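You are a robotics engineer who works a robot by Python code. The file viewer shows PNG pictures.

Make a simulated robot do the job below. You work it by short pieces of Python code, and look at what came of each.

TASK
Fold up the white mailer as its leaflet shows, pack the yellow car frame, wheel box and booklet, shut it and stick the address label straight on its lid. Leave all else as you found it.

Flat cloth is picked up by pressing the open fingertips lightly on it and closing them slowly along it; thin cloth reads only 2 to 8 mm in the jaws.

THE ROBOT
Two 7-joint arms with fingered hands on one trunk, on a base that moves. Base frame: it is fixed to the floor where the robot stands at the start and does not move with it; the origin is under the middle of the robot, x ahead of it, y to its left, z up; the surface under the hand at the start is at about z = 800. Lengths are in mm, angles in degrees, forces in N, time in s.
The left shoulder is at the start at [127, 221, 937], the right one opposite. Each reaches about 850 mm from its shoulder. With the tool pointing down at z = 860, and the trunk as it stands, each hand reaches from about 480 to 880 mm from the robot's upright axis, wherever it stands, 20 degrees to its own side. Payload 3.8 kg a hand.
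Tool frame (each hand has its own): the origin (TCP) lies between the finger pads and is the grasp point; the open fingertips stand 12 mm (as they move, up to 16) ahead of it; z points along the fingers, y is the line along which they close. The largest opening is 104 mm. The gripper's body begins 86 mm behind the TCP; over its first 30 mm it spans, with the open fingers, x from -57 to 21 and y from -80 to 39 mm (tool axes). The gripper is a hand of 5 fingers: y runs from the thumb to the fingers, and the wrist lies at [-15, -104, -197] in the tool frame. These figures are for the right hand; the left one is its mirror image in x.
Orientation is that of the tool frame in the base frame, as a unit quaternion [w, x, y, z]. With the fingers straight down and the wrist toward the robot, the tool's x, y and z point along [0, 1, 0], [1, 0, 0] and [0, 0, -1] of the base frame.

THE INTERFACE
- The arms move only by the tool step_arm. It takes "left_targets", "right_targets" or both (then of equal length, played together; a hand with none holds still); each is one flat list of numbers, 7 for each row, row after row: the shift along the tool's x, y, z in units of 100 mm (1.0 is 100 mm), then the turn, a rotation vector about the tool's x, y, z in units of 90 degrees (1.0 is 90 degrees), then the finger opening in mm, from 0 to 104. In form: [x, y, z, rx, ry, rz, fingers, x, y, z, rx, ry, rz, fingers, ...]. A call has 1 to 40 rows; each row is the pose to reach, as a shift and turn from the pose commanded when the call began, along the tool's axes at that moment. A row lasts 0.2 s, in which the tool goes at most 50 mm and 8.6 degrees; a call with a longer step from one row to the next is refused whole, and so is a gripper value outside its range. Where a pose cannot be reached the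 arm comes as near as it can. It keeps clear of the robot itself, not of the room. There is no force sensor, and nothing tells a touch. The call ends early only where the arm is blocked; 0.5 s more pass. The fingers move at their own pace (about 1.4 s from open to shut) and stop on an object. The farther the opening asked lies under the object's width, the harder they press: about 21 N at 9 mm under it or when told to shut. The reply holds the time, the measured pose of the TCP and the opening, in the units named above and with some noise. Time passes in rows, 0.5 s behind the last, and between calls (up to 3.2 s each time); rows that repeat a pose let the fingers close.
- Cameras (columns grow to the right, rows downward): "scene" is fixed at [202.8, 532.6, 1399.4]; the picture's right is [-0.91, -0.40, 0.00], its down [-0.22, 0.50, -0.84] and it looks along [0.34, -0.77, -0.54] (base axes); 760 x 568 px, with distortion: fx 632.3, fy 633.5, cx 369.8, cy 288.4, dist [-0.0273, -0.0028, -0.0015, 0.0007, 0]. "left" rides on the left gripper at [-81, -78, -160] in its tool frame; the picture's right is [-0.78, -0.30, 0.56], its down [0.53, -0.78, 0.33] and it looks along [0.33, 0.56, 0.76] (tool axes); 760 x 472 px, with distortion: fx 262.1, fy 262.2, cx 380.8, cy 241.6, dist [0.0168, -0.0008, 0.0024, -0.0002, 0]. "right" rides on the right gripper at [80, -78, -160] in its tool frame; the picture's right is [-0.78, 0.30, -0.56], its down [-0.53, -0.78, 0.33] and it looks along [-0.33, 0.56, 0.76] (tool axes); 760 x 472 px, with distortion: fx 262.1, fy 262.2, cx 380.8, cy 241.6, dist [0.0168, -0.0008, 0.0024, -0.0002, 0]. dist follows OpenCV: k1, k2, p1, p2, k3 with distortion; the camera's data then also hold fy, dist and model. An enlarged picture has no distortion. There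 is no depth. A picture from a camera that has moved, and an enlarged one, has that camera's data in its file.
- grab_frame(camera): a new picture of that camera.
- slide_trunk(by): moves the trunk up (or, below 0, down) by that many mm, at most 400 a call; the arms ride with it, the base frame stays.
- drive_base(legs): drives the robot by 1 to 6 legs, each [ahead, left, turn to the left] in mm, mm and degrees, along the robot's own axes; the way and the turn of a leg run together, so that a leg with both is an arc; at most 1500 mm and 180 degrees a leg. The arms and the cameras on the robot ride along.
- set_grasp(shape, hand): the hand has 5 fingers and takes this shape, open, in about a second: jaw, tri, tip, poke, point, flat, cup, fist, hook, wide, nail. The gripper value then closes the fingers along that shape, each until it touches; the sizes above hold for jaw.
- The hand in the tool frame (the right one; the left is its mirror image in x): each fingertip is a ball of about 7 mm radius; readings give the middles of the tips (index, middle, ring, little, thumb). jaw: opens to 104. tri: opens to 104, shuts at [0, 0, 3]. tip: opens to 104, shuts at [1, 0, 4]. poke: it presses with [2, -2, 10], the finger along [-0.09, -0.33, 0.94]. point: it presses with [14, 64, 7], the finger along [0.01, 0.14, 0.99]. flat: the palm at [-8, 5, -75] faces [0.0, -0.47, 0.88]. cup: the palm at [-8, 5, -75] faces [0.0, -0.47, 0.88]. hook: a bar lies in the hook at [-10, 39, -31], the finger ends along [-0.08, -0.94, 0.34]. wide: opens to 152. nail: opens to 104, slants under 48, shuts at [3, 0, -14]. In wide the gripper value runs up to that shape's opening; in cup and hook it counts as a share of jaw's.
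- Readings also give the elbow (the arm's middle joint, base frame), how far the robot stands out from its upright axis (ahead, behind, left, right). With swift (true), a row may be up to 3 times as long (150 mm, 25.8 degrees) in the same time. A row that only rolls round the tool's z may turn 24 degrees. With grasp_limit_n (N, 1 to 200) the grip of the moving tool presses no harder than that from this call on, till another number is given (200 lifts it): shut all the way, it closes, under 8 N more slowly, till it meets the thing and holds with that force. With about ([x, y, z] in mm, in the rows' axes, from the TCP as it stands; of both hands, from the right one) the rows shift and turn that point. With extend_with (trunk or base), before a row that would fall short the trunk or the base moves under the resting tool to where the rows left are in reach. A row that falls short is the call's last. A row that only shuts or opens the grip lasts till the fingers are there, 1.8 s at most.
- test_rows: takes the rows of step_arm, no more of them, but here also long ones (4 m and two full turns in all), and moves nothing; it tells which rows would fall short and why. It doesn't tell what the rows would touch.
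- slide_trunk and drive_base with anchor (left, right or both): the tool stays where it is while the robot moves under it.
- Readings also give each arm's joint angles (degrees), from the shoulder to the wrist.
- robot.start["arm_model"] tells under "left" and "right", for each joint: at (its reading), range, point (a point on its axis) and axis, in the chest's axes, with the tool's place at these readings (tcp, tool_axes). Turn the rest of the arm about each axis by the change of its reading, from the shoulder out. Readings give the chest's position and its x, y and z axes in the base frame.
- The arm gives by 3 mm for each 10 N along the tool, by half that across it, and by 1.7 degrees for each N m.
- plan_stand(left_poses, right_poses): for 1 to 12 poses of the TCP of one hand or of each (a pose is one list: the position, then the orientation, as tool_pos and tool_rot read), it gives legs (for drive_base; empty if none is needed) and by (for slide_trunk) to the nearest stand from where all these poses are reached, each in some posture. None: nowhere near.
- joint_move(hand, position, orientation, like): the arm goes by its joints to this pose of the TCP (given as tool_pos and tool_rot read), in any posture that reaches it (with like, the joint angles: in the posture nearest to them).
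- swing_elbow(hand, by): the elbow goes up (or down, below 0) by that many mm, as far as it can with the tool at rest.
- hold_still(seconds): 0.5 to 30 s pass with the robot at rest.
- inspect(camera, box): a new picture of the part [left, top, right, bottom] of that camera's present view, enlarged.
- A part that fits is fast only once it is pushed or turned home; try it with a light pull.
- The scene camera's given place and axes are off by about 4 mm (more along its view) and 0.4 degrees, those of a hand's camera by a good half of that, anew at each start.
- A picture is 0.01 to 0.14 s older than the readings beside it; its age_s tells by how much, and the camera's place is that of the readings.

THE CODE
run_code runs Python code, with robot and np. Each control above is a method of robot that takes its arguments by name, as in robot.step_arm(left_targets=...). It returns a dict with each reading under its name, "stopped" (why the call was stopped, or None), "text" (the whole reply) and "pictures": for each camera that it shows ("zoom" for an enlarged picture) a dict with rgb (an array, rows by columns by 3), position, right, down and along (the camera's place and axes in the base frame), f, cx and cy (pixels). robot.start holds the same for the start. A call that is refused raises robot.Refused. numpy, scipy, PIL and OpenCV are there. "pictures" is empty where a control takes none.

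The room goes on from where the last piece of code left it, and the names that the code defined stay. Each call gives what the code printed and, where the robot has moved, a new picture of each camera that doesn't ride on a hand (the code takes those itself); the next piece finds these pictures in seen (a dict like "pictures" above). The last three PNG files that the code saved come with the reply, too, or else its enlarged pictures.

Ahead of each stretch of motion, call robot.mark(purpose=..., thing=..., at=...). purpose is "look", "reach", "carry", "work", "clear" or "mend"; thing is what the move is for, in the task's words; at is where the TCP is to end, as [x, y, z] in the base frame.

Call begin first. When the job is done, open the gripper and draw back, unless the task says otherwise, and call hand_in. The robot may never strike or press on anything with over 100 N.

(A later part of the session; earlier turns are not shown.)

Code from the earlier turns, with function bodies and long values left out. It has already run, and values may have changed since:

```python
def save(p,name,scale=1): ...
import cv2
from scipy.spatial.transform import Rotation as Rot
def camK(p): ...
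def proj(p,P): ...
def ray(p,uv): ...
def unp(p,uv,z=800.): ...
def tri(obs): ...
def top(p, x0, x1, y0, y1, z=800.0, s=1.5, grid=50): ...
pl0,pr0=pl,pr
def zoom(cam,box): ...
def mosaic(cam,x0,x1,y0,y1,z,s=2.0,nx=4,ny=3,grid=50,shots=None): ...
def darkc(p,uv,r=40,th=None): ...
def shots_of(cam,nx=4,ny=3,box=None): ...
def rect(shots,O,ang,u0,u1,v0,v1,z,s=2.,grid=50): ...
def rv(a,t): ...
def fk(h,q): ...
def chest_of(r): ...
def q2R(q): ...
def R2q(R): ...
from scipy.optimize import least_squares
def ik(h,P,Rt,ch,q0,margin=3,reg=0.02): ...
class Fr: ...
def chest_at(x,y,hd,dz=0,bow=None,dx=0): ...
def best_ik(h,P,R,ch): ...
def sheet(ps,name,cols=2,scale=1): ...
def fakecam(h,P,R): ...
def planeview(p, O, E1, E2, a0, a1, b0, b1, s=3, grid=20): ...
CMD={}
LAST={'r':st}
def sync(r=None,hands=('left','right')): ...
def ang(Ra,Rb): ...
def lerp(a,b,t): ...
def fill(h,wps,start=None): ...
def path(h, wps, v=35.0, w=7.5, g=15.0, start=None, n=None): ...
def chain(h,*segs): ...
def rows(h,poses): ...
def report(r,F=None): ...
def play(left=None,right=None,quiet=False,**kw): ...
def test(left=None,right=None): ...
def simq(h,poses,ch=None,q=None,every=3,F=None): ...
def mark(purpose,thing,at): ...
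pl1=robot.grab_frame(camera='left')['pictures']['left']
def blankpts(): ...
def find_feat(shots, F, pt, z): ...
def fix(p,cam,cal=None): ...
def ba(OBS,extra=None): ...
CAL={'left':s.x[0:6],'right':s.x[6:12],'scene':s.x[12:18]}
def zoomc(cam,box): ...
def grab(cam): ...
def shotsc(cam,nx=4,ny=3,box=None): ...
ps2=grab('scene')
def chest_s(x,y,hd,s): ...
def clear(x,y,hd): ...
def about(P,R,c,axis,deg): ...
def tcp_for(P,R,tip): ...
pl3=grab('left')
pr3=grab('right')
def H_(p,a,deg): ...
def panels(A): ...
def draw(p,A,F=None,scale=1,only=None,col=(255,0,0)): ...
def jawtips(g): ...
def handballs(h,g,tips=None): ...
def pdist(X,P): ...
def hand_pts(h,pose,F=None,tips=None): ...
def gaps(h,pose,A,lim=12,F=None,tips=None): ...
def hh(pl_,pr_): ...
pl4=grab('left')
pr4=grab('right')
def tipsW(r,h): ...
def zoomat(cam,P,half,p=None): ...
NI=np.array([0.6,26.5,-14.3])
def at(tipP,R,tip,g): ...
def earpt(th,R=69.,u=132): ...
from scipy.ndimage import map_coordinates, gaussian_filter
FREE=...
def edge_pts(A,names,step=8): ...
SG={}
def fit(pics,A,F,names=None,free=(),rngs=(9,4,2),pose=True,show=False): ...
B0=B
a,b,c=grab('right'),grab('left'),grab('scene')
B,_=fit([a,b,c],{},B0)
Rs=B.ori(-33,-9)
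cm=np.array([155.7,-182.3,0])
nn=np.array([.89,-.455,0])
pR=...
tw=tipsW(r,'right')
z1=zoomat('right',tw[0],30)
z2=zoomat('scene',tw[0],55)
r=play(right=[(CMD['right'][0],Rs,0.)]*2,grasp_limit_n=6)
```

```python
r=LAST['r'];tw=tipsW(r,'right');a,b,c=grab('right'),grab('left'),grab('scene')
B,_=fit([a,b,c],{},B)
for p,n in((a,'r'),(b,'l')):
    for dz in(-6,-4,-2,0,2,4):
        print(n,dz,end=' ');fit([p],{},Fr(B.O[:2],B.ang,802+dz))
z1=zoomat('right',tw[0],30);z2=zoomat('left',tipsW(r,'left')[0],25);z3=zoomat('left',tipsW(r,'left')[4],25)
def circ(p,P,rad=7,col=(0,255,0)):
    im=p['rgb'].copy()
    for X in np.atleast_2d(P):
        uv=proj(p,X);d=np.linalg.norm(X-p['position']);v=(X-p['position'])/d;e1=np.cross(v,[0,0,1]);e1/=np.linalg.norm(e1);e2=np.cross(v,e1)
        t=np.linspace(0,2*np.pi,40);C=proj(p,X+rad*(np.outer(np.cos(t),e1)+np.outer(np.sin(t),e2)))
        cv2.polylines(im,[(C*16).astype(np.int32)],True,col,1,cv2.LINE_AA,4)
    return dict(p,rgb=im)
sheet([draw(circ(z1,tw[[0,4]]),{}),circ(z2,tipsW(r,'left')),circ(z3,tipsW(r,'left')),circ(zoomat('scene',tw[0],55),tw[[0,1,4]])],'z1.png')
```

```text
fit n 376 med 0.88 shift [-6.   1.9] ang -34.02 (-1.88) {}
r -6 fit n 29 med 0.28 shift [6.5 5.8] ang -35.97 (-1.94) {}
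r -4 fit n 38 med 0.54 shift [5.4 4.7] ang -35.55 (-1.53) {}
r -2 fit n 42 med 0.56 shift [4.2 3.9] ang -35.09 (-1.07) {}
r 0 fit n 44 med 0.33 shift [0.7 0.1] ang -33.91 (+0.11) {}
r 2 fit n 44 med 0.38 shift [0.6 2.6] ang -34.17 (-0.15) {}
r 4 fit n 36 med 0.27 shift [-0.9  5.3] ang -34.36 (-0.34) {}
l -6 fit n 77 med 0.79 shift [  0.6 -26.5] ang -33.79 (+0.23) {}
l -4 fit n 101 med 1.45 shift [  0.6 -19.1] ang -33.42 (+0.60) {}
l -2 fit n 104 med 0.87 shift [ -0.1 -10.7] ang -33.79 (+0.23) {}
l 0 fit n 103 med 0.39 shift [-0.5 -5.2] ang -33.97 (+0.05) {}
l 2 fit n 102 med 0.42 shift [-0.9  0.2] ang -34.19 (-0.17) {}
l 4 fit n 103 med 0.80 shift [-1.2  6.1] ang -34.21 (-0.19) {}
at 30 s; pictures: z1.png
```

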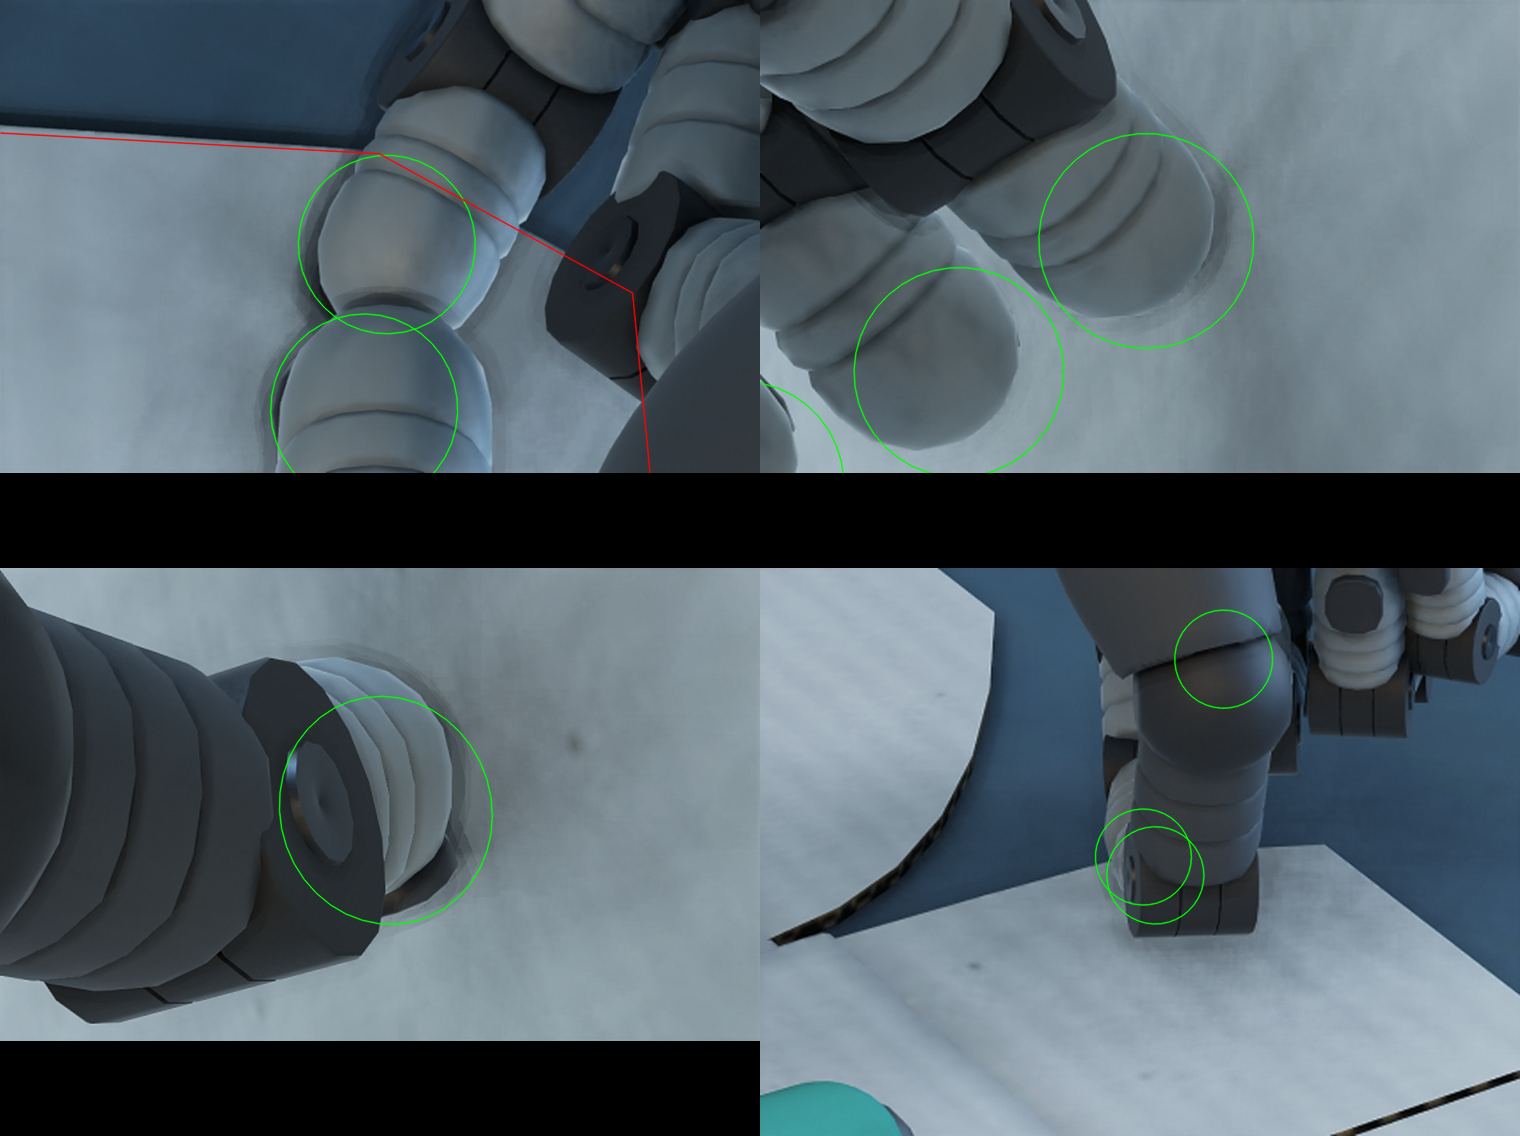

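```python
CAL0={k:v.copy() for k,v in CAL.items()}
def unfix(p,cam):
    d=CAL0[cam];M2=np.array([p['right'],p['down'],p['along']]);M=Rot.from_rotvec(np.radians(d[3:])).as_matrix().T@M2
    q=dict(p);q['position']=p['position']-d[:3]@M;q['right'],q['down'],q['along']=M;return q
# fingertip marks: measured centres of the balls in the enlarged pictures above
TIPOBS=[]
r=LAST['r']
def rawz(cam,P,half): return unfix(zoomat(cam,P,half),cam)
tl=tipsW(r,'left');tr=tipsW(r,'right')
zs_=[rawz('right',tr[0],30),rawz('left',tl[1],30),rawz('left',tl[4],25),rawz('scene',tl[1],60)]
sheet([circ(zs_[0],tr[[0,4]]),circ(zs_[1],tl),circ(zs_[2],tl),circ(zs_[3],tl)],'z1.png')
PICS=[('left',pl0),('right',pr0),('left',pl1),('left',unfix(pl3,'left')),('right',unfix(pr3,'right')),('left',unfix(pl4,'left')),('right',unfix(pr4,'right')),('scene',unfix(ps2,'scene'))]
def gather(p,F,A={},names=None,rg=3):
    E=edge_pts(A,names or list(FREE));g=gaussian_filter(p['rgb'].astype(float)[...,0],0.7)
    P=F.p(E[:,:3]);uv=proj(p,P);tt=proj(p,P+E[:,3:6]@F.R.T)-uv;oo=proj(p,P+E[:,6:9]@F.R.T)-uv
    n=np.c_[tt[:,1],-tt[:,0]];n/=np.linalg.norm(n,axis=1)[:,None]+1e-9;n*=np.sign((n*oo).sum(1))[:,None]
    ppm=p['f']/np.linalg.norm(P-p['position'],axis=1);h,w=g.shape;o=[]
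    for i in np.nonzero((uv[:,0]>5)&(uv[:,0]<w-5)&(uv[:,1]>5)&(uv[:,1]<h-5))[0]:
        R_=max(2.5,rg*ppm[i]);s_=np.arange(-R_-2,R_+2,.25);Q=uv[i]+s_[:,None]*n[i];v=map_coordinates(g,[Q[:,1],Q[:,0]],order=1,mode='nearest');d=v[:-8]-v[8:];j=d.argmax()
        if d[j]>30 and 0<j<len(d)-1 and v[j]>95:o.append(np.r_[E[i,:3],Q[j+4],n[i]])
    return np.array(o)
GO=[]
for cam,p in PICS:
    pf=fix(p,cam,CAL0[cam]);F,_=fit([pf],{},B0);GO.append(gather(pf,F))
def f(x):
    cal={'left':x[0:6],'right':x[6:12],'scene':x[12:18]};F=Fr(x[18:20],x[20],x[21]);res=[]
    for k,((cam,p),o) in enumerate(zip(PICS,GO)):
        e=x[24+6*k:30+6*k];q=fix(p,cam,cal[cam]+(e if cam!='scene' else 0))
        d=((proj(q,F.p(o[:,:3]*[x[22],x[22],1]))-o[:,3:5])*o[:,5:7]).sum(1)-x[23]
        d=d/.6;res.append(np.sign(d)*np.sqrt(np.log1p(d*d))*.5);res.append(e/np.array([.7,.7,.7,.2,.2,.2]))
    sg=np.array([.7,.7,1.5,.15,.15,.15]);res+=[x[0:6]/sg,x[6:12]/sg,x[12:18]/np.array([2.5,2.5,5,.25,.25,.25])]
    return np.concatenate(res)
x0=np.r_[CAL0['left'],CAL0['right'],CAL0['scene'],B0.O[:2],B0.ang,802,1,0,np.zeros(6*len(PICS))]
s=least_squares(f,x0,x_scale='jac');sd=np.sqrt(np.diag(np.linalg.inv(s.jac.T@s.jac)))
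print(s.x[:18].reshape(3,6).round(2),s.x[18:24].round(3),sd[18:24].round(3));print(s.x[24:].reshape(-1,6).round(2))
```

```text
fit n 189 med 0.51 shift [0.7 0.6] ang -33.41 (-0.11) {}
fit n 178 med 0.47 shift [-0.3  0.5] ang -33.31 (-0.01) {}
fit n 173 med 0.68 shift [ 1.3 -1. ] ang -33.36 (-0.06) {}
fit n 106 med 0.35 shift [ 1.5 -3.1] ang -33.21 (+0.09) {}
fit n 173 med 0.67 shift [2.  0.2] ang -33.21 (+0.09) {}
fit n 101 med 0.13 shift [-0.9 -2. ] ang -33.46 (-0.16) {}
fit n 54 med 0.25 shift [0.9 0.3] ang -33.23 (+0.07) {}
fit n 208 med 0.51 shift [0.9 0.2] ang -33.36 (-0.06) {}
[[-0.81  1.92 -0.38  0.05  0.06  0.08]
 [ 0.85  0.81  4.33  0.01 -0.09  0.04]
 [ 0.79 -2.47  4.29  0.38 -0.04 -0.1 ]] [ 5.69277e+02 -1.80720e+02 -3.31790e+01  8.00960e+02  1.00200e+00
  8.00000e-03] [0.57  0.568 0.085 0.89  0.002 0.091]
[[-0.38  0.52 -0.28 -0.04  0.06  0.09]
 [ 0.41  0.24  0.58 -0.   -0.16  0.06]
 [ 0.27  0.3  -0.3  -0.02  0.06  0.05]
 [ 0.08  0.36 -0.04  0.05 -0.07 -0.04]
 [ 0.1   0.3  -0.19  0.08  0.03  0.04]
 [-0.79  0.73  0.53  0.09  0.05  0.04]
 [ 0.35  0.27  0.55 -0.07 -0.04 -0.03]
 [ 0.    0.    0.    0.    0.    0.  ]]
at 30 s; pictures: z1.png
```

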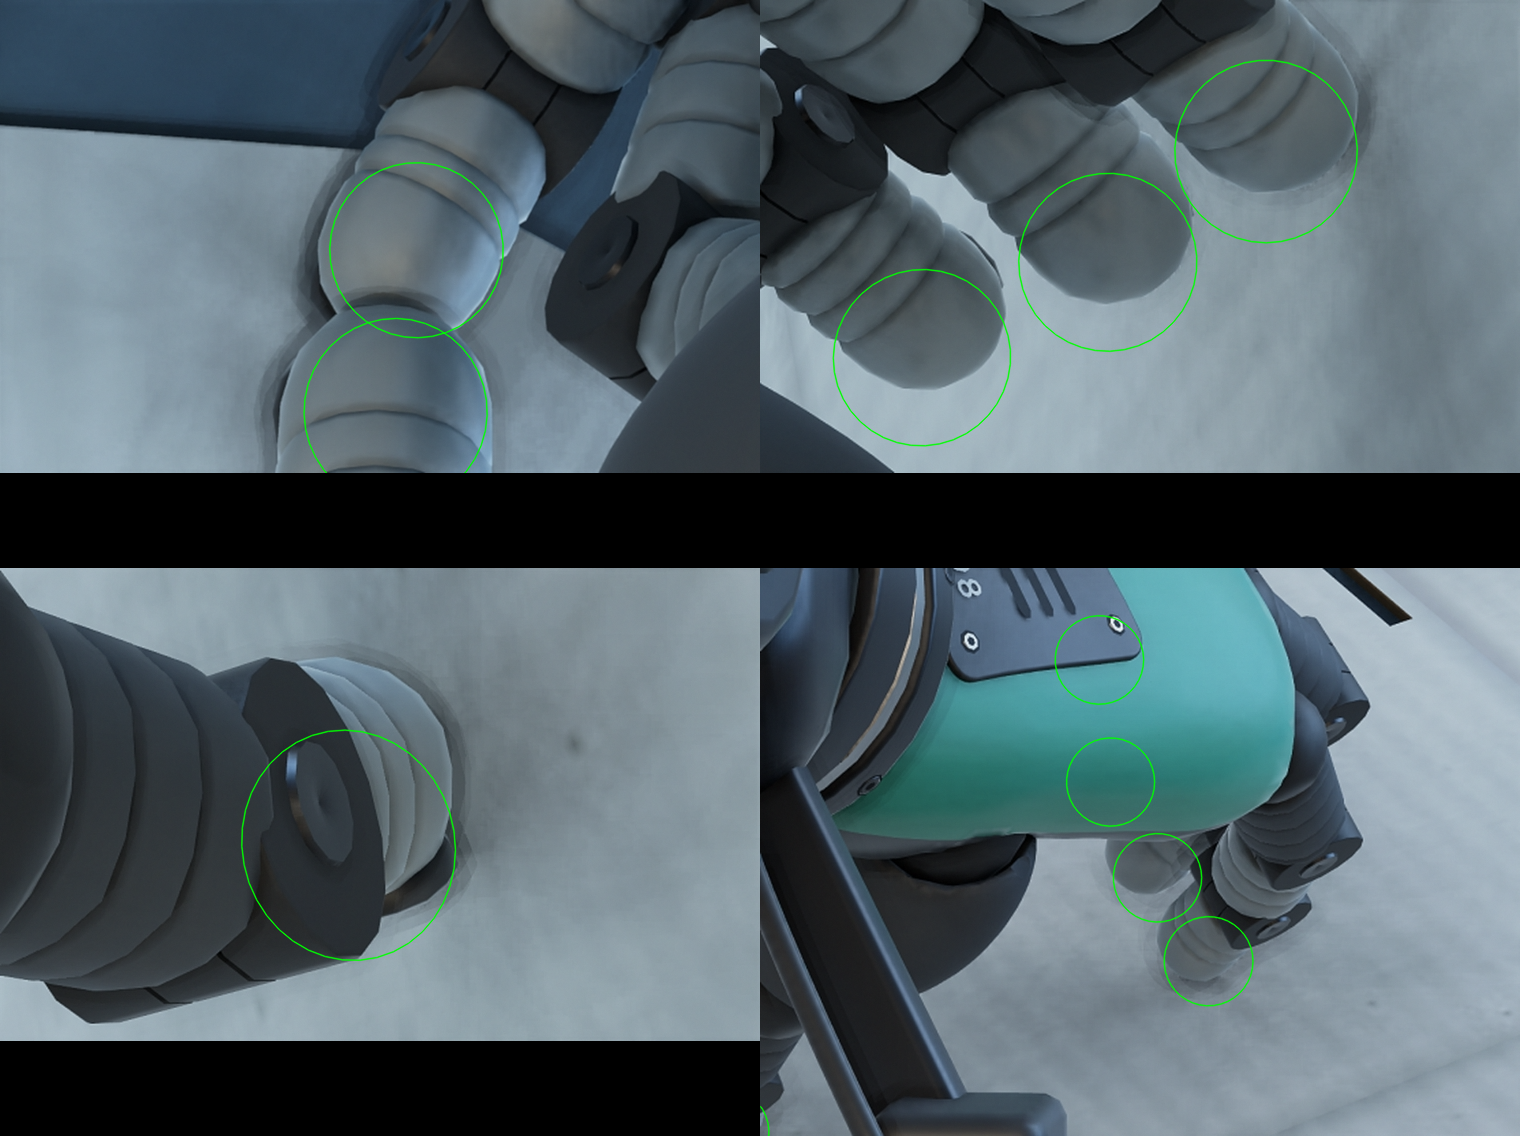

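```python
TIPOBS=[('right',zs_[0],tr[0],(405,245)),('right',zs_[0],tr[4],(386,402)),('left',zs_[1],tl[0],(1270-760,103)),('left',zs_[1],tl[1],(1105-760,215)),('left',zs_[1],tl[2],(917-760,302)),('left',zs_[2],tl[4],(335,775-568))]
f_old=f
def f(x):
    cal={'left':x[0:6],'right':x[6:12]};res=[f_old(x)]
    for cam,p,P,uv in TIPOBS:
        q=fix(p,cam,cal[cam]);res.append((proj(q,P)-uv)/p['f']*((P-q['position'])@q['along'])/.6)
    return np.concatenate(res)
s=least_squares(f,s.x,x_scale='jac');sd=np.sqrt(np.diag(np.linalg.inv(s.jac.T@s.jac)))
print(s.x[:18].reshape(3,6).round(2),s.x[18:24].round(3),sd[18:24].round(3));print(s.x[24:].reshape(-1,6).round(2));print(s.fun[-12:].round(1))
CAL={'left':s.x[0:6].copy(),'right':s.x[6:12].copy(),'scene':s.x[12:18].copy()}
```

```text
[[ 0.11  2.95 -1.18  0.16  0.02  0.13]
 [ 0.63  1.08  4.28  0.01 -0.07  0.05]
 [ 0.98 -1.69  2.07  0.39 -0.01 -0.08]] [ 5.69394e+02 -1.79999e+02 -3.31350e+01  7.99991e+02  1.00400e+00
  6.00000e-03] [0.532 0.514 0.083 0.762 0.002 0.09 ]
[[-0.57  0.29 -0.08 -0.13  0.23  0.11]
 [ 0.42  0.22  0.54 -0.03 -0.16  0.07]
 [ 0.17  0.22 -0.24 -0.08  0.12  0.04]
 [-0.08  0.26  0.15 -0.05 -0.02 -0.05]
 [ 0.11  0.28 -0.22  0.06  0.03  0.05]
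 [-0.64  0.35  0.23 -0.    0.07  0.03]
 [ 0.28  0.24  0.7  -0.1  -0.03 -0.02]
 [ 0.    0.    0.    0.    0.    0.  ]]
[ 0.1 -0.3 -0.3  0.7 -0.6  0.2  0.4  0.   0.8  1.1  0.8  0.9]
at 30 s; pictures: none, as the robot has not moved
```

```python
_panels=panels
def panels(A): return {k:v*1.004 for k,v in _panels(A).items()}
B=Fr(B.O[:2],B.ang,800.)
B,_=fit([grab('right'),grab('left'),grab('scene')],{},B)
P,R,g=CMD['left'];th=P+R@np.array([1,-42.8,3.7]);P2,R2=about(P,R,th,B.R[:,0],2.5)
print((P2+R2@np.array([-5.7,42.1,3.7]))-(P+R@np.array([-5.7,42.1,3.7])))
Rs=B.ori(-38,-9);cm=np.array([156.3,-183,0]);NI=np.array([1.5,27,-14.])
mark('mend','white mailer',at(cm+nn*12+[0,0,4],Rs,NI,40)[0])
p0=CMD['right']
pR=chain('right',([(p0[0]+[0,0,7],None,10)],dict(v=7)),([at(cm+nn*13+[0,0,16],Rs,NI,40)],dict(v=8,g=9)),([at(cm+nn*12+[0,0,4],Rs,NI,40)],dict(v=4)))
r=play(right=pR,left=path('left',[(P2,R2,g)],n=4),grasp_limit_n=200);print(B.inv(tipsW(r,'right')).round(1)[[0,4]],r['right_fingertips'],B.inv(tipsW(r,'left')).round(1)[[0,4]],r['left_fingertips'])
tw=tipsW(r,'right');sheet([draw(circ(zoomat('right',tw[0],30),tw[0]),{}),zoomat('scene',tw[0],55)],'z1.png')
```

```text
fit n 374 med 0.41 shift [-0.2  0.8] ang -33.86 (+0.16) {}
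[ 0.01342793  0.02001583 -3.70896151]
left uvw [-38.8   7.   16.5] err [-1.2 -2.9  5.9] ang 1.0 open 69.0 q [67, 52, -71, 105, 84, -44, -63] elb [-377.  318.  214.]
right uvw [ 143.2 -171.6   -3.6] err [-0.1  0.2  2. ] ang 0.5 open 40.1 q [76, 7, -58, 46, 26, -85, 77] elb [-195. -327.  215.]
[[ 167.3 -187.4    6.2]
 [ 123.7 -154.8   16.3]] [[2.5, 26.9, -14.0], [-9.4, -4.5, -47.6], [-24.9, -6.5, -55.9], [-35.9, -7.4, -61.7], [1.3, -28.4, -15.8]] [[-42.1 -34.4  11.9]
 [-38.7  50.4  12.2]] [[-5.8, 41.2, 3.2], [10.6, 42.2, 4.0], [27.2, 42.1, 0.2], [42.0, 45.3, -12.9], [-1.3, -43.5, 3.0]]
at 33 s; pictures: scene, z1.png
```

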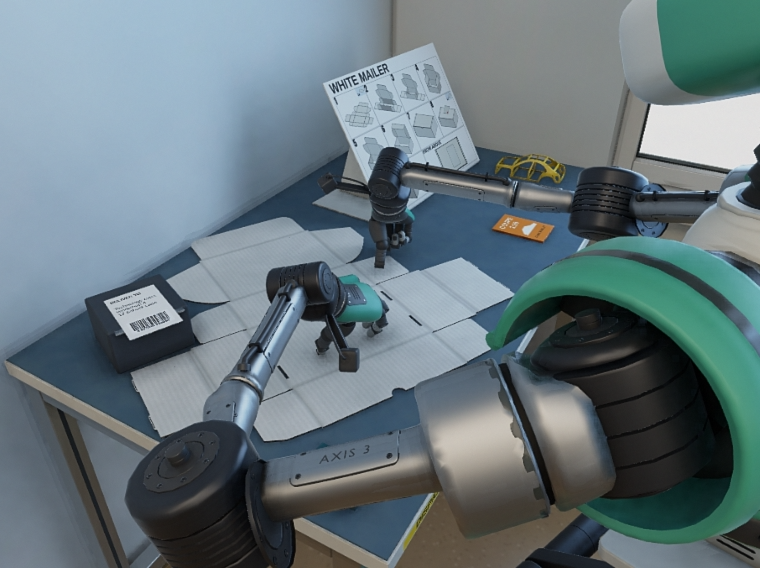

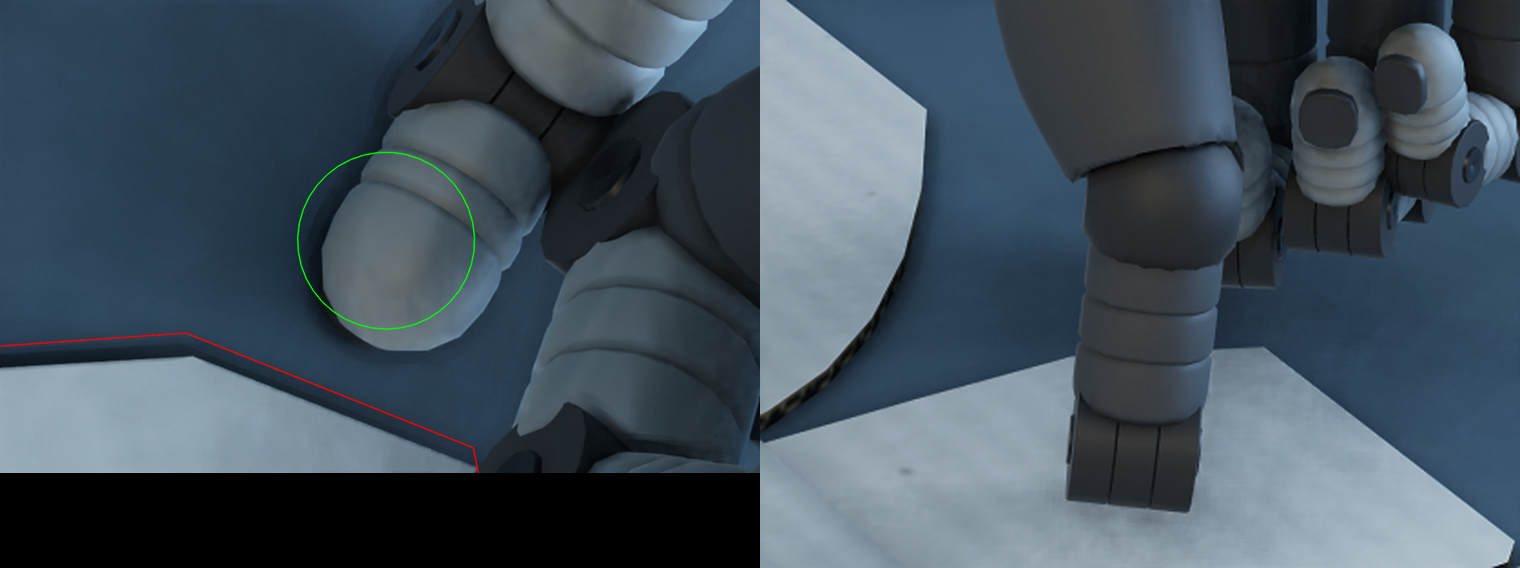

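```python
z=zoomat('right',tw[0],30)
c_=B.inv(unp(z,(410,263),806.5));e=B.inv(unp(z,[(193,357),(478,466)],803.2));t=(e[1]-e[0]);t/=np.linalg.norm(t);n_=np.array([-t[1],t[0],0]);gap=(c_-e[0])@n_;print(c_,e,n_,gap)
d=gap-5+2.5;P=CMD['right'][0];dirn=B.R@np.array([-.83,.56,0])
mark('work','white mailer',P+dirn*d+[0,0,10])
r=play(right=path('right',[(P+dirn*d+[0,0,.5],Rs,40)],v=3));tw=tipsW(r,'right');print(B.inv(tw).round(1)[[0,4]],r['right_fingertips'])
z1=zoomat('right',tw[0],40);z2=zoomat('scene',tw[0],55)
P=CMD['right'][0]
r=play(right=path('right',[(P+dirn*.5+[0,0,10],Rs,40)],v=3.5));tw=tipsW(r,'right');print(B.inv(tw).round(1)[[0,4]],r['right_fingertips'])
sheet([draw(z1,{}),draw(z2,{}),draw(zoomat('right',tw[0],40),{}),draw(zoomat('scene',tw[0],55),{})],'z1.png')
```

```text
[ 165.2067726  -189.11908128    6.5       ] [[ 160.56657566 -170.00507086    3.2       ]
 [ 148.53341354 -194.21899347    3.2       ]] [ 0.89551627 -0.44502878  0.        ] 12.661656570364105
left uvw [-38.3   7.2  16.6] err [-0.7 -2.7  6. ] ang 1.1 open 68.9 q [67, 52, -71, 105, 85, -44, -63] elb [-379.  319.  214.]
right uvw [ 134.7 -166.2   -1.7] err [-0.1 -0.   3.4] ang 0.6 open 42.1 q [75, 8, -58, 49, 25, -87, 79] elb [-195. -333.  206.]
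[[ 160.5 -184.1    8.1]
 [ 115.1 -149.5   18.1]] [[1.7, 29.5, -14.3], [-9.4, -4.5, -47.6], [-24.9, -6.5, -55.9], [-35.9, -7.4, -61.7], [1.3, -28.4, -15.8]]
left uvw [-38.7   6.9  16.4] err [-1.1 -3.   5.8] ang 1.0 open 68.9 q [67, 52, -71, 105, 85, -44, -63] elb [-379.  319.  214.]
right uvw [ 134.1 -167.3    4.4] err [-0.4 -1.4 -0.5] ang 0.4 open 41.5 q [75, 8, -58, 50, 25, -88, 78] elb [-194. -332.  211.]
[[ 158.4 -186.7   13.3]
 [ 114.7 -150.4   24.3]] [[-0.3, 29.4, -13.5], [-9.4, -4.5, -47.6], [-24.9, -6.5, -55.9], [-35.9, -7.4, -61.7], [1.3, -28.4, -15.8]]
at 35 s; pictures: scene, z1.png
```

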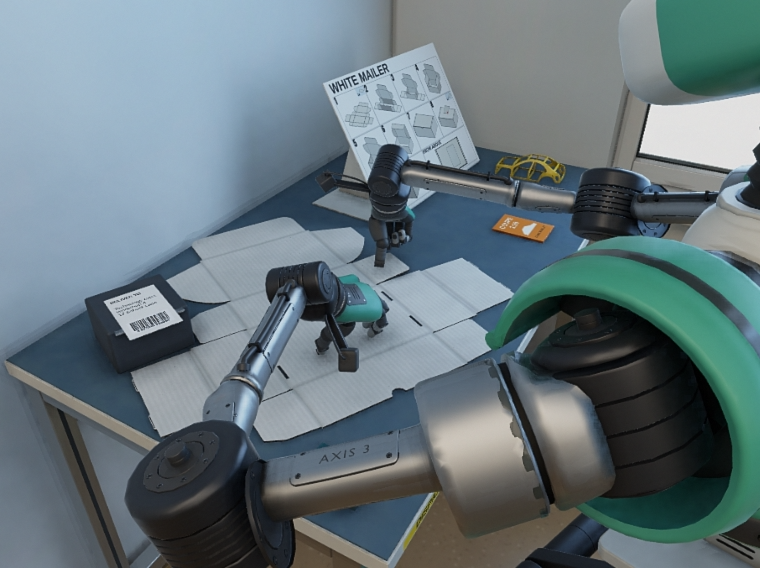

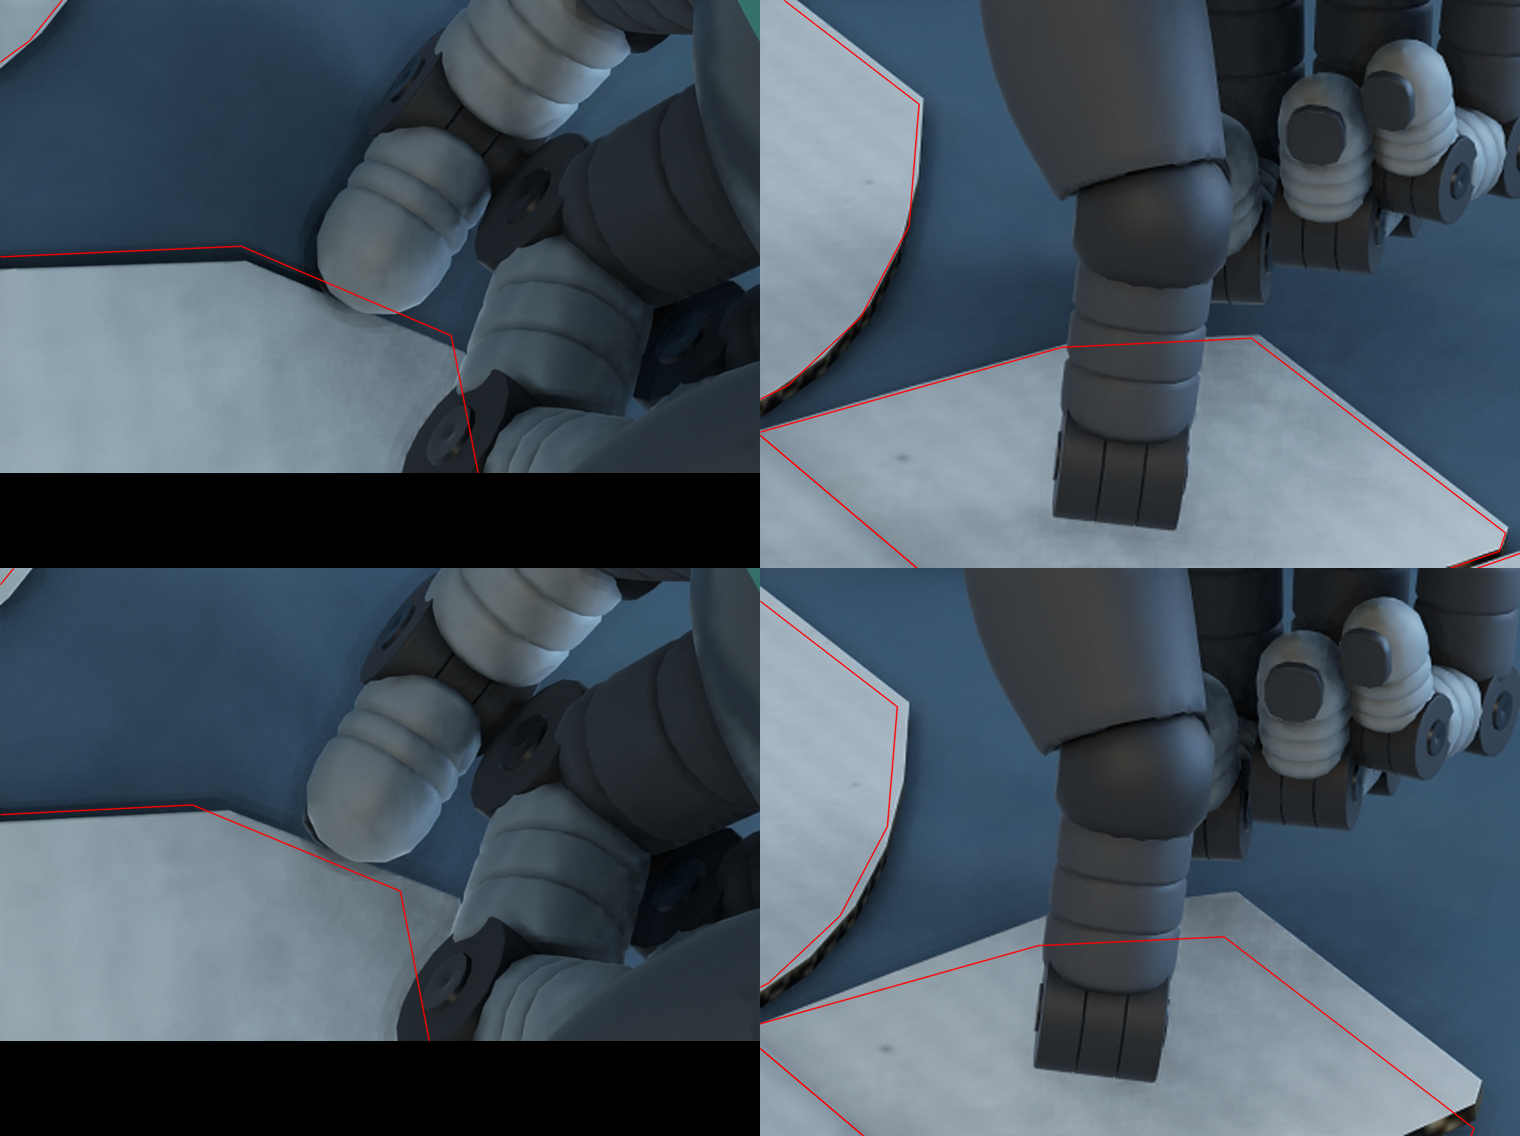

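```python
F_,A_=fit([grab('right'),zoomat('scene',tw[0],150)],{'KR':5,'K':1},B,free=['KR','K','D'],pose=False)
P0=CMD['right'][0].copy();a0=np.radians(6)
def earc(a): a=np.radians(a);dw=62*(np.sin(a)-np.sin(a0));return P0+B.R@np.array([-dw*.05,62*(np.cos(a0)-np.cos(a)),dw])
r=play(right=path('right',[(earc(a),Rs,40) for a in(12,18,24,30,36)],v=5));tw=tipsW(r,'right');print(B.inv(tw).round(1)[[0,4]],r['right_fingertips'])
A={'KR':34,'K':2}
sheet([draw(zoomat('right',tw[0],60),A),draw(zoomat('scene',tw[0],90),A),draw(grab('right'),A)],'z1.png')
```

```text
fit n 89 med 0.33 shift [-0.  0.] ang -34.19 (-0.34) {'KR': np.float64(6.0), 'K': np.float64(-0.7), 'D': np.float64(1.0)}
left uvw [-39.2   6.7  16.5] err [-1.6 -3.2  5.9] ang 1.2 open 70.6 q [67, 52, -71, 105, 85, -43, -63] elb [-379.  319.  219.]
right uvw [ 131.4 -154.2   34.9] err [-1.6  0.2  0. ] ang 0.3 open 40.5 q [78, 7, -58, 51, 27, -91, 79] elb [-192. -322.  224.]
[[ 154.4 -170.4   44.1]
 [ 111.9 -137.4   54.9]] [[1.5, 26.4, -13.4], [-9.4, -4.5, -47.6], [-24.9, -6.5, -55.9], [-35.9, -7.4, -61.7], [1.3, -28.4, -15.8]]
at 37 s; pictures: scene, z1.png
```

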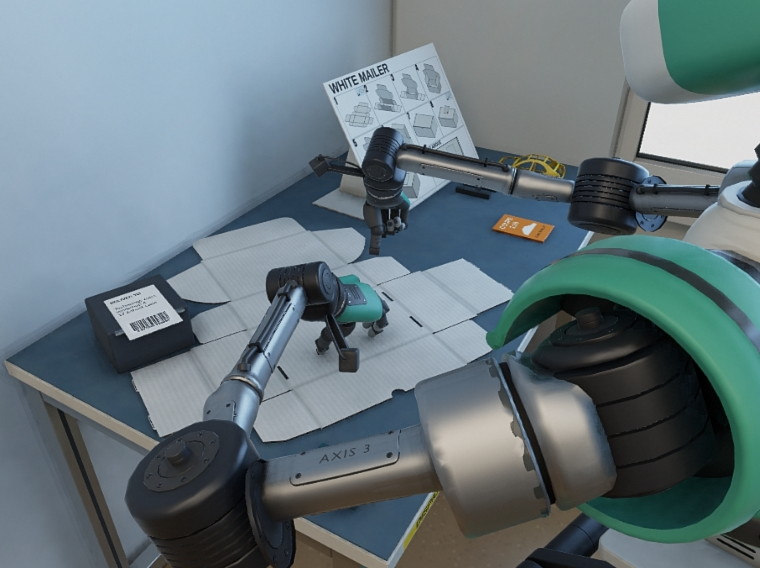

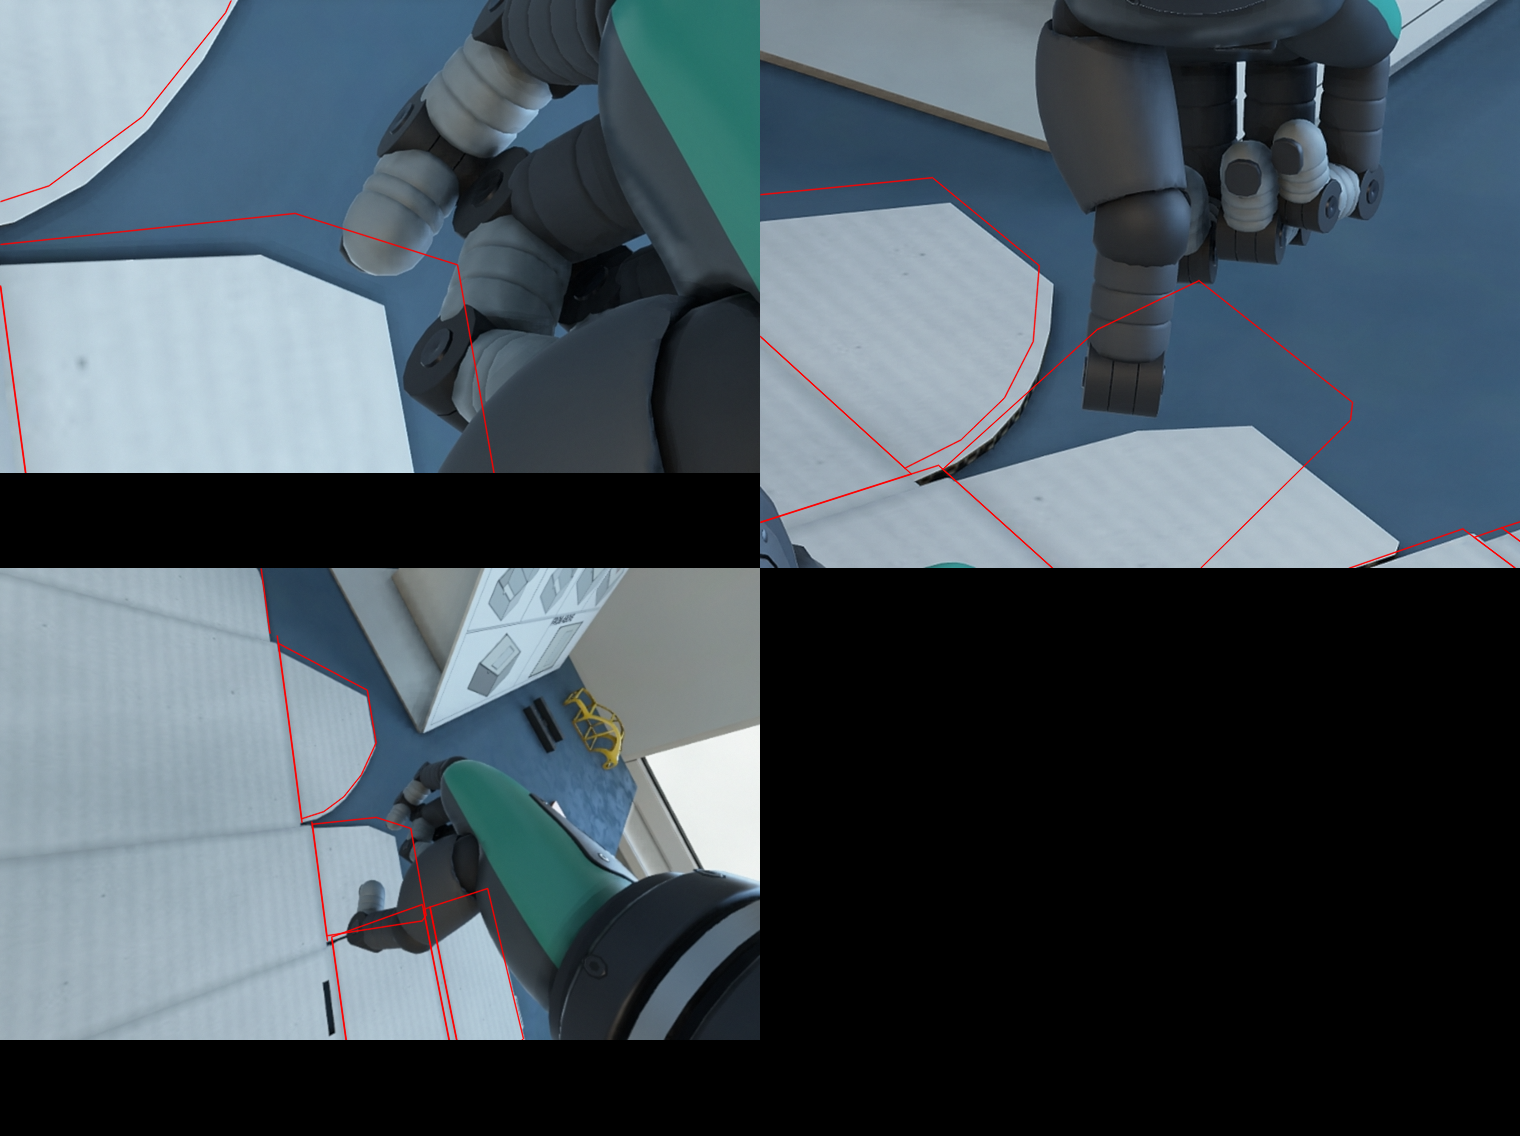

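```python
B,A_=fit([grab('right'),grab('left'),grab('scene')],{},B,free=['KR'])
Rh=B.ori(-90,0.5,28);hold2=(B.p(115,35,10.5),Rh,70.)
Rs=B.ori(-70,-9);NI=np.array([1.,27,-14.])
def earpath(th,R0=72.5,u=118,sp=.10):
    t=np.radians(th);R=R0-sp*th;return (u,-121-R*np.cos(t)-4.5*np.cos(t*.5),6.5+R*np.sin(t)+1.5*np.sin(t))
pL=path('left',[(CMD['left'][0]+[0,0,22],Rh,70),(hold2[0]+[0,0,22],Rh,70),hold2],v=22)
pR=chain('right',([at((120,-210,20),Rs,NI,40)],dict(v=12,w=6)),([at((118,-208,5),Rs,NI,40)],dict(v=5)))
arc=path('right',[at(earpath(t),Rs,NI,40) for t in range(0,61,10)],start=pR[-1],v=10)
test(left=pL,right=pR+arc);simq('left',pL,every=5);simq('right',pR+arc,every=4)
print([hh(hold2,p)[0] for p in pR+arc])
```

```text
fit n 388 med 0.49 shift [-1.9  0.7] ang -34.36 (-0.50) {'KR': np.float64(0.1)}
every row is in reach
left fingertips at the last pose, as now bent (base frame): [[652.0, -243.0, 805.0], [665.0, -250.0, 813.0], [675.0, -257.0, 824.0], [680.0, -263.0, 843.0], [705.0, -174.0, 808.0]]
right fingertips at the last pose, as now bent (base frame): [[574.0, -369.0, 866.0], [570.0, -342.0, 904.0], [555.0, -337.0, 913.0], [545.0, -334.0, 919.0], [587.0, -317.0, 876.0]]
0 [69, 52, -70, 105, 86, -46, -63] 0.0 0.0 [-375.  317.  224.]
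5 [74, 35, -67, 74, 96, -53, -81] 0.0 0.0 [-312.  259.  219.]
8 [75, 25, -66, 55, 99, -55, -93] 0.0 0.0 [-284.  216.  217.]
0 [78, 6, -58, 50, 26, -93, 83] 0.0 0.0 [-189. -325.  225.]
4 [76, 5, -56, 48, 24, -102, 102] 0.0 0.0 [-193. -319.  216.]
8 [75, 4, -55, 46, 23, -102, 107] 0.0 0.0 [-195. -316.  211.]
12 [77, 2, -55, 44, 23, -104, 107] 0.0 0.0 [-194. -304.  220.]
16 [80, -1, -55, 41, 24, -106, 107] 0.0 0.0 [-191. -286.  239.]
18 [83, -5, -55, 36, 24, -105, 106] 0.0 0.0 [-193. -269.  252.]
[91, 94, 97, 101, 107, 113, 110, 107, 105, 102, 96, 100, 101, 99, 96, 89, 83, 75, 67]
at 37 s; pictures: scene
```

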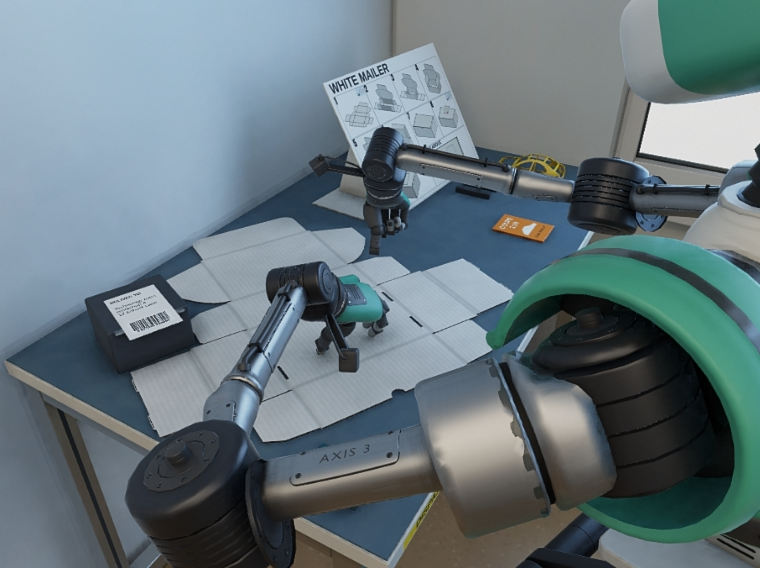

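```python
print(B.inv(CMD['left'][0]))
mark('mend','white mailer',pR[-1][0])
pL=chain('left',([(CMD['left'][0]+[0,0,22],Rh,70),(hold2[0]+[0,0,20],Rh,70)],dict(v=24)),([hold2],dict(v=7)))
r=play(left=pL,right=pR);tw=tipsW(r,'right');print(B.inv(tw).round(1)[[0,4]],r['right_fingertips'])
B,A_=fit([grab('right'),grab('left'),grab('scene')],{},B)
z=zoomat('right',tw[0],30);sheet([draw(circ(z,tw[0]),{}),draw(zoomat('scene',tw[0],55),{})],'z1.png')
```

```text
[-35.73359369   8.85151867  10.63622205]
left uvw [114.1  34.1  16.7] err [-0.9 -0.9  6.2] ang 0.8 open 69.3 q [76, 26, -67, 56, 100, -55, -93] elb [-284.  220.  220.]
right uvw [ 106.4 -181.1   -2.4] err [-0.8  0.2  2.2] ang 0.2 open 40.9 q [74, 4, -54, 47, 22, -103, 107] elb [-196. -319.  209.]
[[ 117.6 -207.     6.7]
 [  98.8 -156.6   17.7]] [[1.5, 26.4, -13.4], [-9.4, -4.5, -47.6], [-24.9, -6.5, -55.9], [-35.9, -7.4, -61.7], [1.3, -28.4, -15.8]]
fit n 259 med 0.48 shift [ 0.2 -0.4] ang -34.34 (+0.02) {}
at 39 s; pictures: scene, z1.png
```

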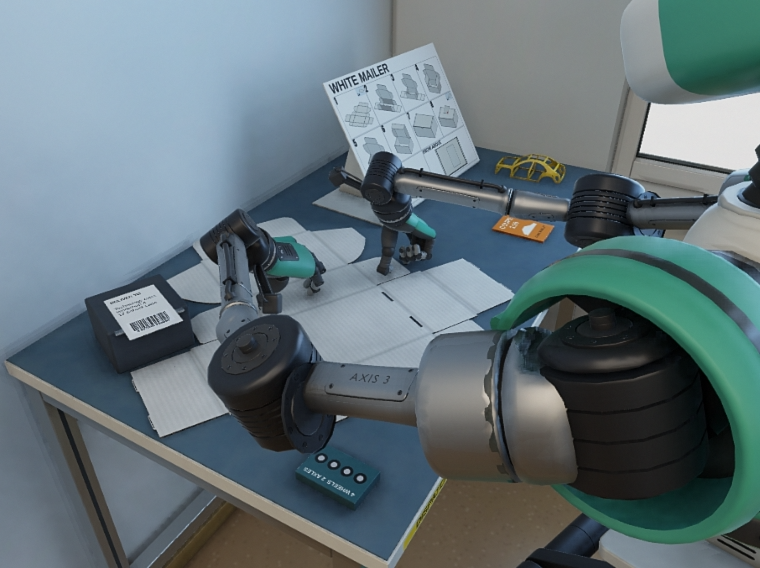

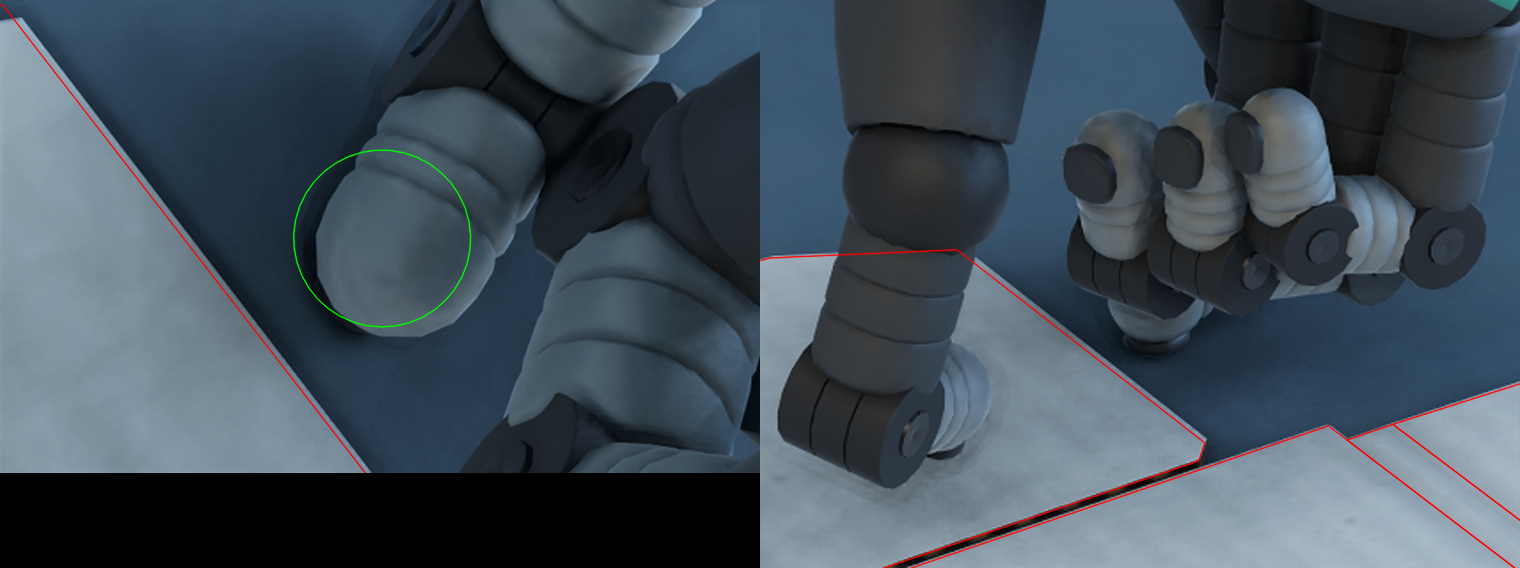

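```python
ep=lambda t:at(earpath(t,R0=71,sp=.07),Rs,NI,40)
mark('work','white mailer',ep(20)[0])
pR=chain('right',([at((118,-196.5,5),Rs,NI,40)],dict(v=4)),([ep(t) for t in(3,8,14,20)],dict(v=5)))
r=play(right=pR);tw=tipsW(r,'right');print(B.inv(tw).round(1)[[0,4]],r['right_fingertips'])
A={'KR':20}
sheet([draw(zoomat('right',tw[0],50),A),draw(zoomat('scene',tw[0],70),A)],'z1.png')
```

```text
left uvw [114.2  34.7  17.2] err [-0.6 -0.7  6.7] ang 0.9 open 71.0 q [76, 26, -67, 57, 100, -55, -93] elb [-285.  224.  220.]
right uvw [ 107.  -165.6   21.6] err [-0.2 -1.6  0.4] ang 0.1 open 40.2 q [77, 2, -54, 45, 22, -105, 106] elb [-195. -303.  217.]
[[ 118.1 -191.6   30.7]
 [  99.5 -141.2   41.6]] [[1.5, 26.4, -13.4], [-9.4, -4.5, -47.6], [-24.9, -6.5, -55.9], [-35.9, -7.4, -61.7], [1.3, -28.4, -15.8]]
at 42 s; pictures: scene, z1.png
```

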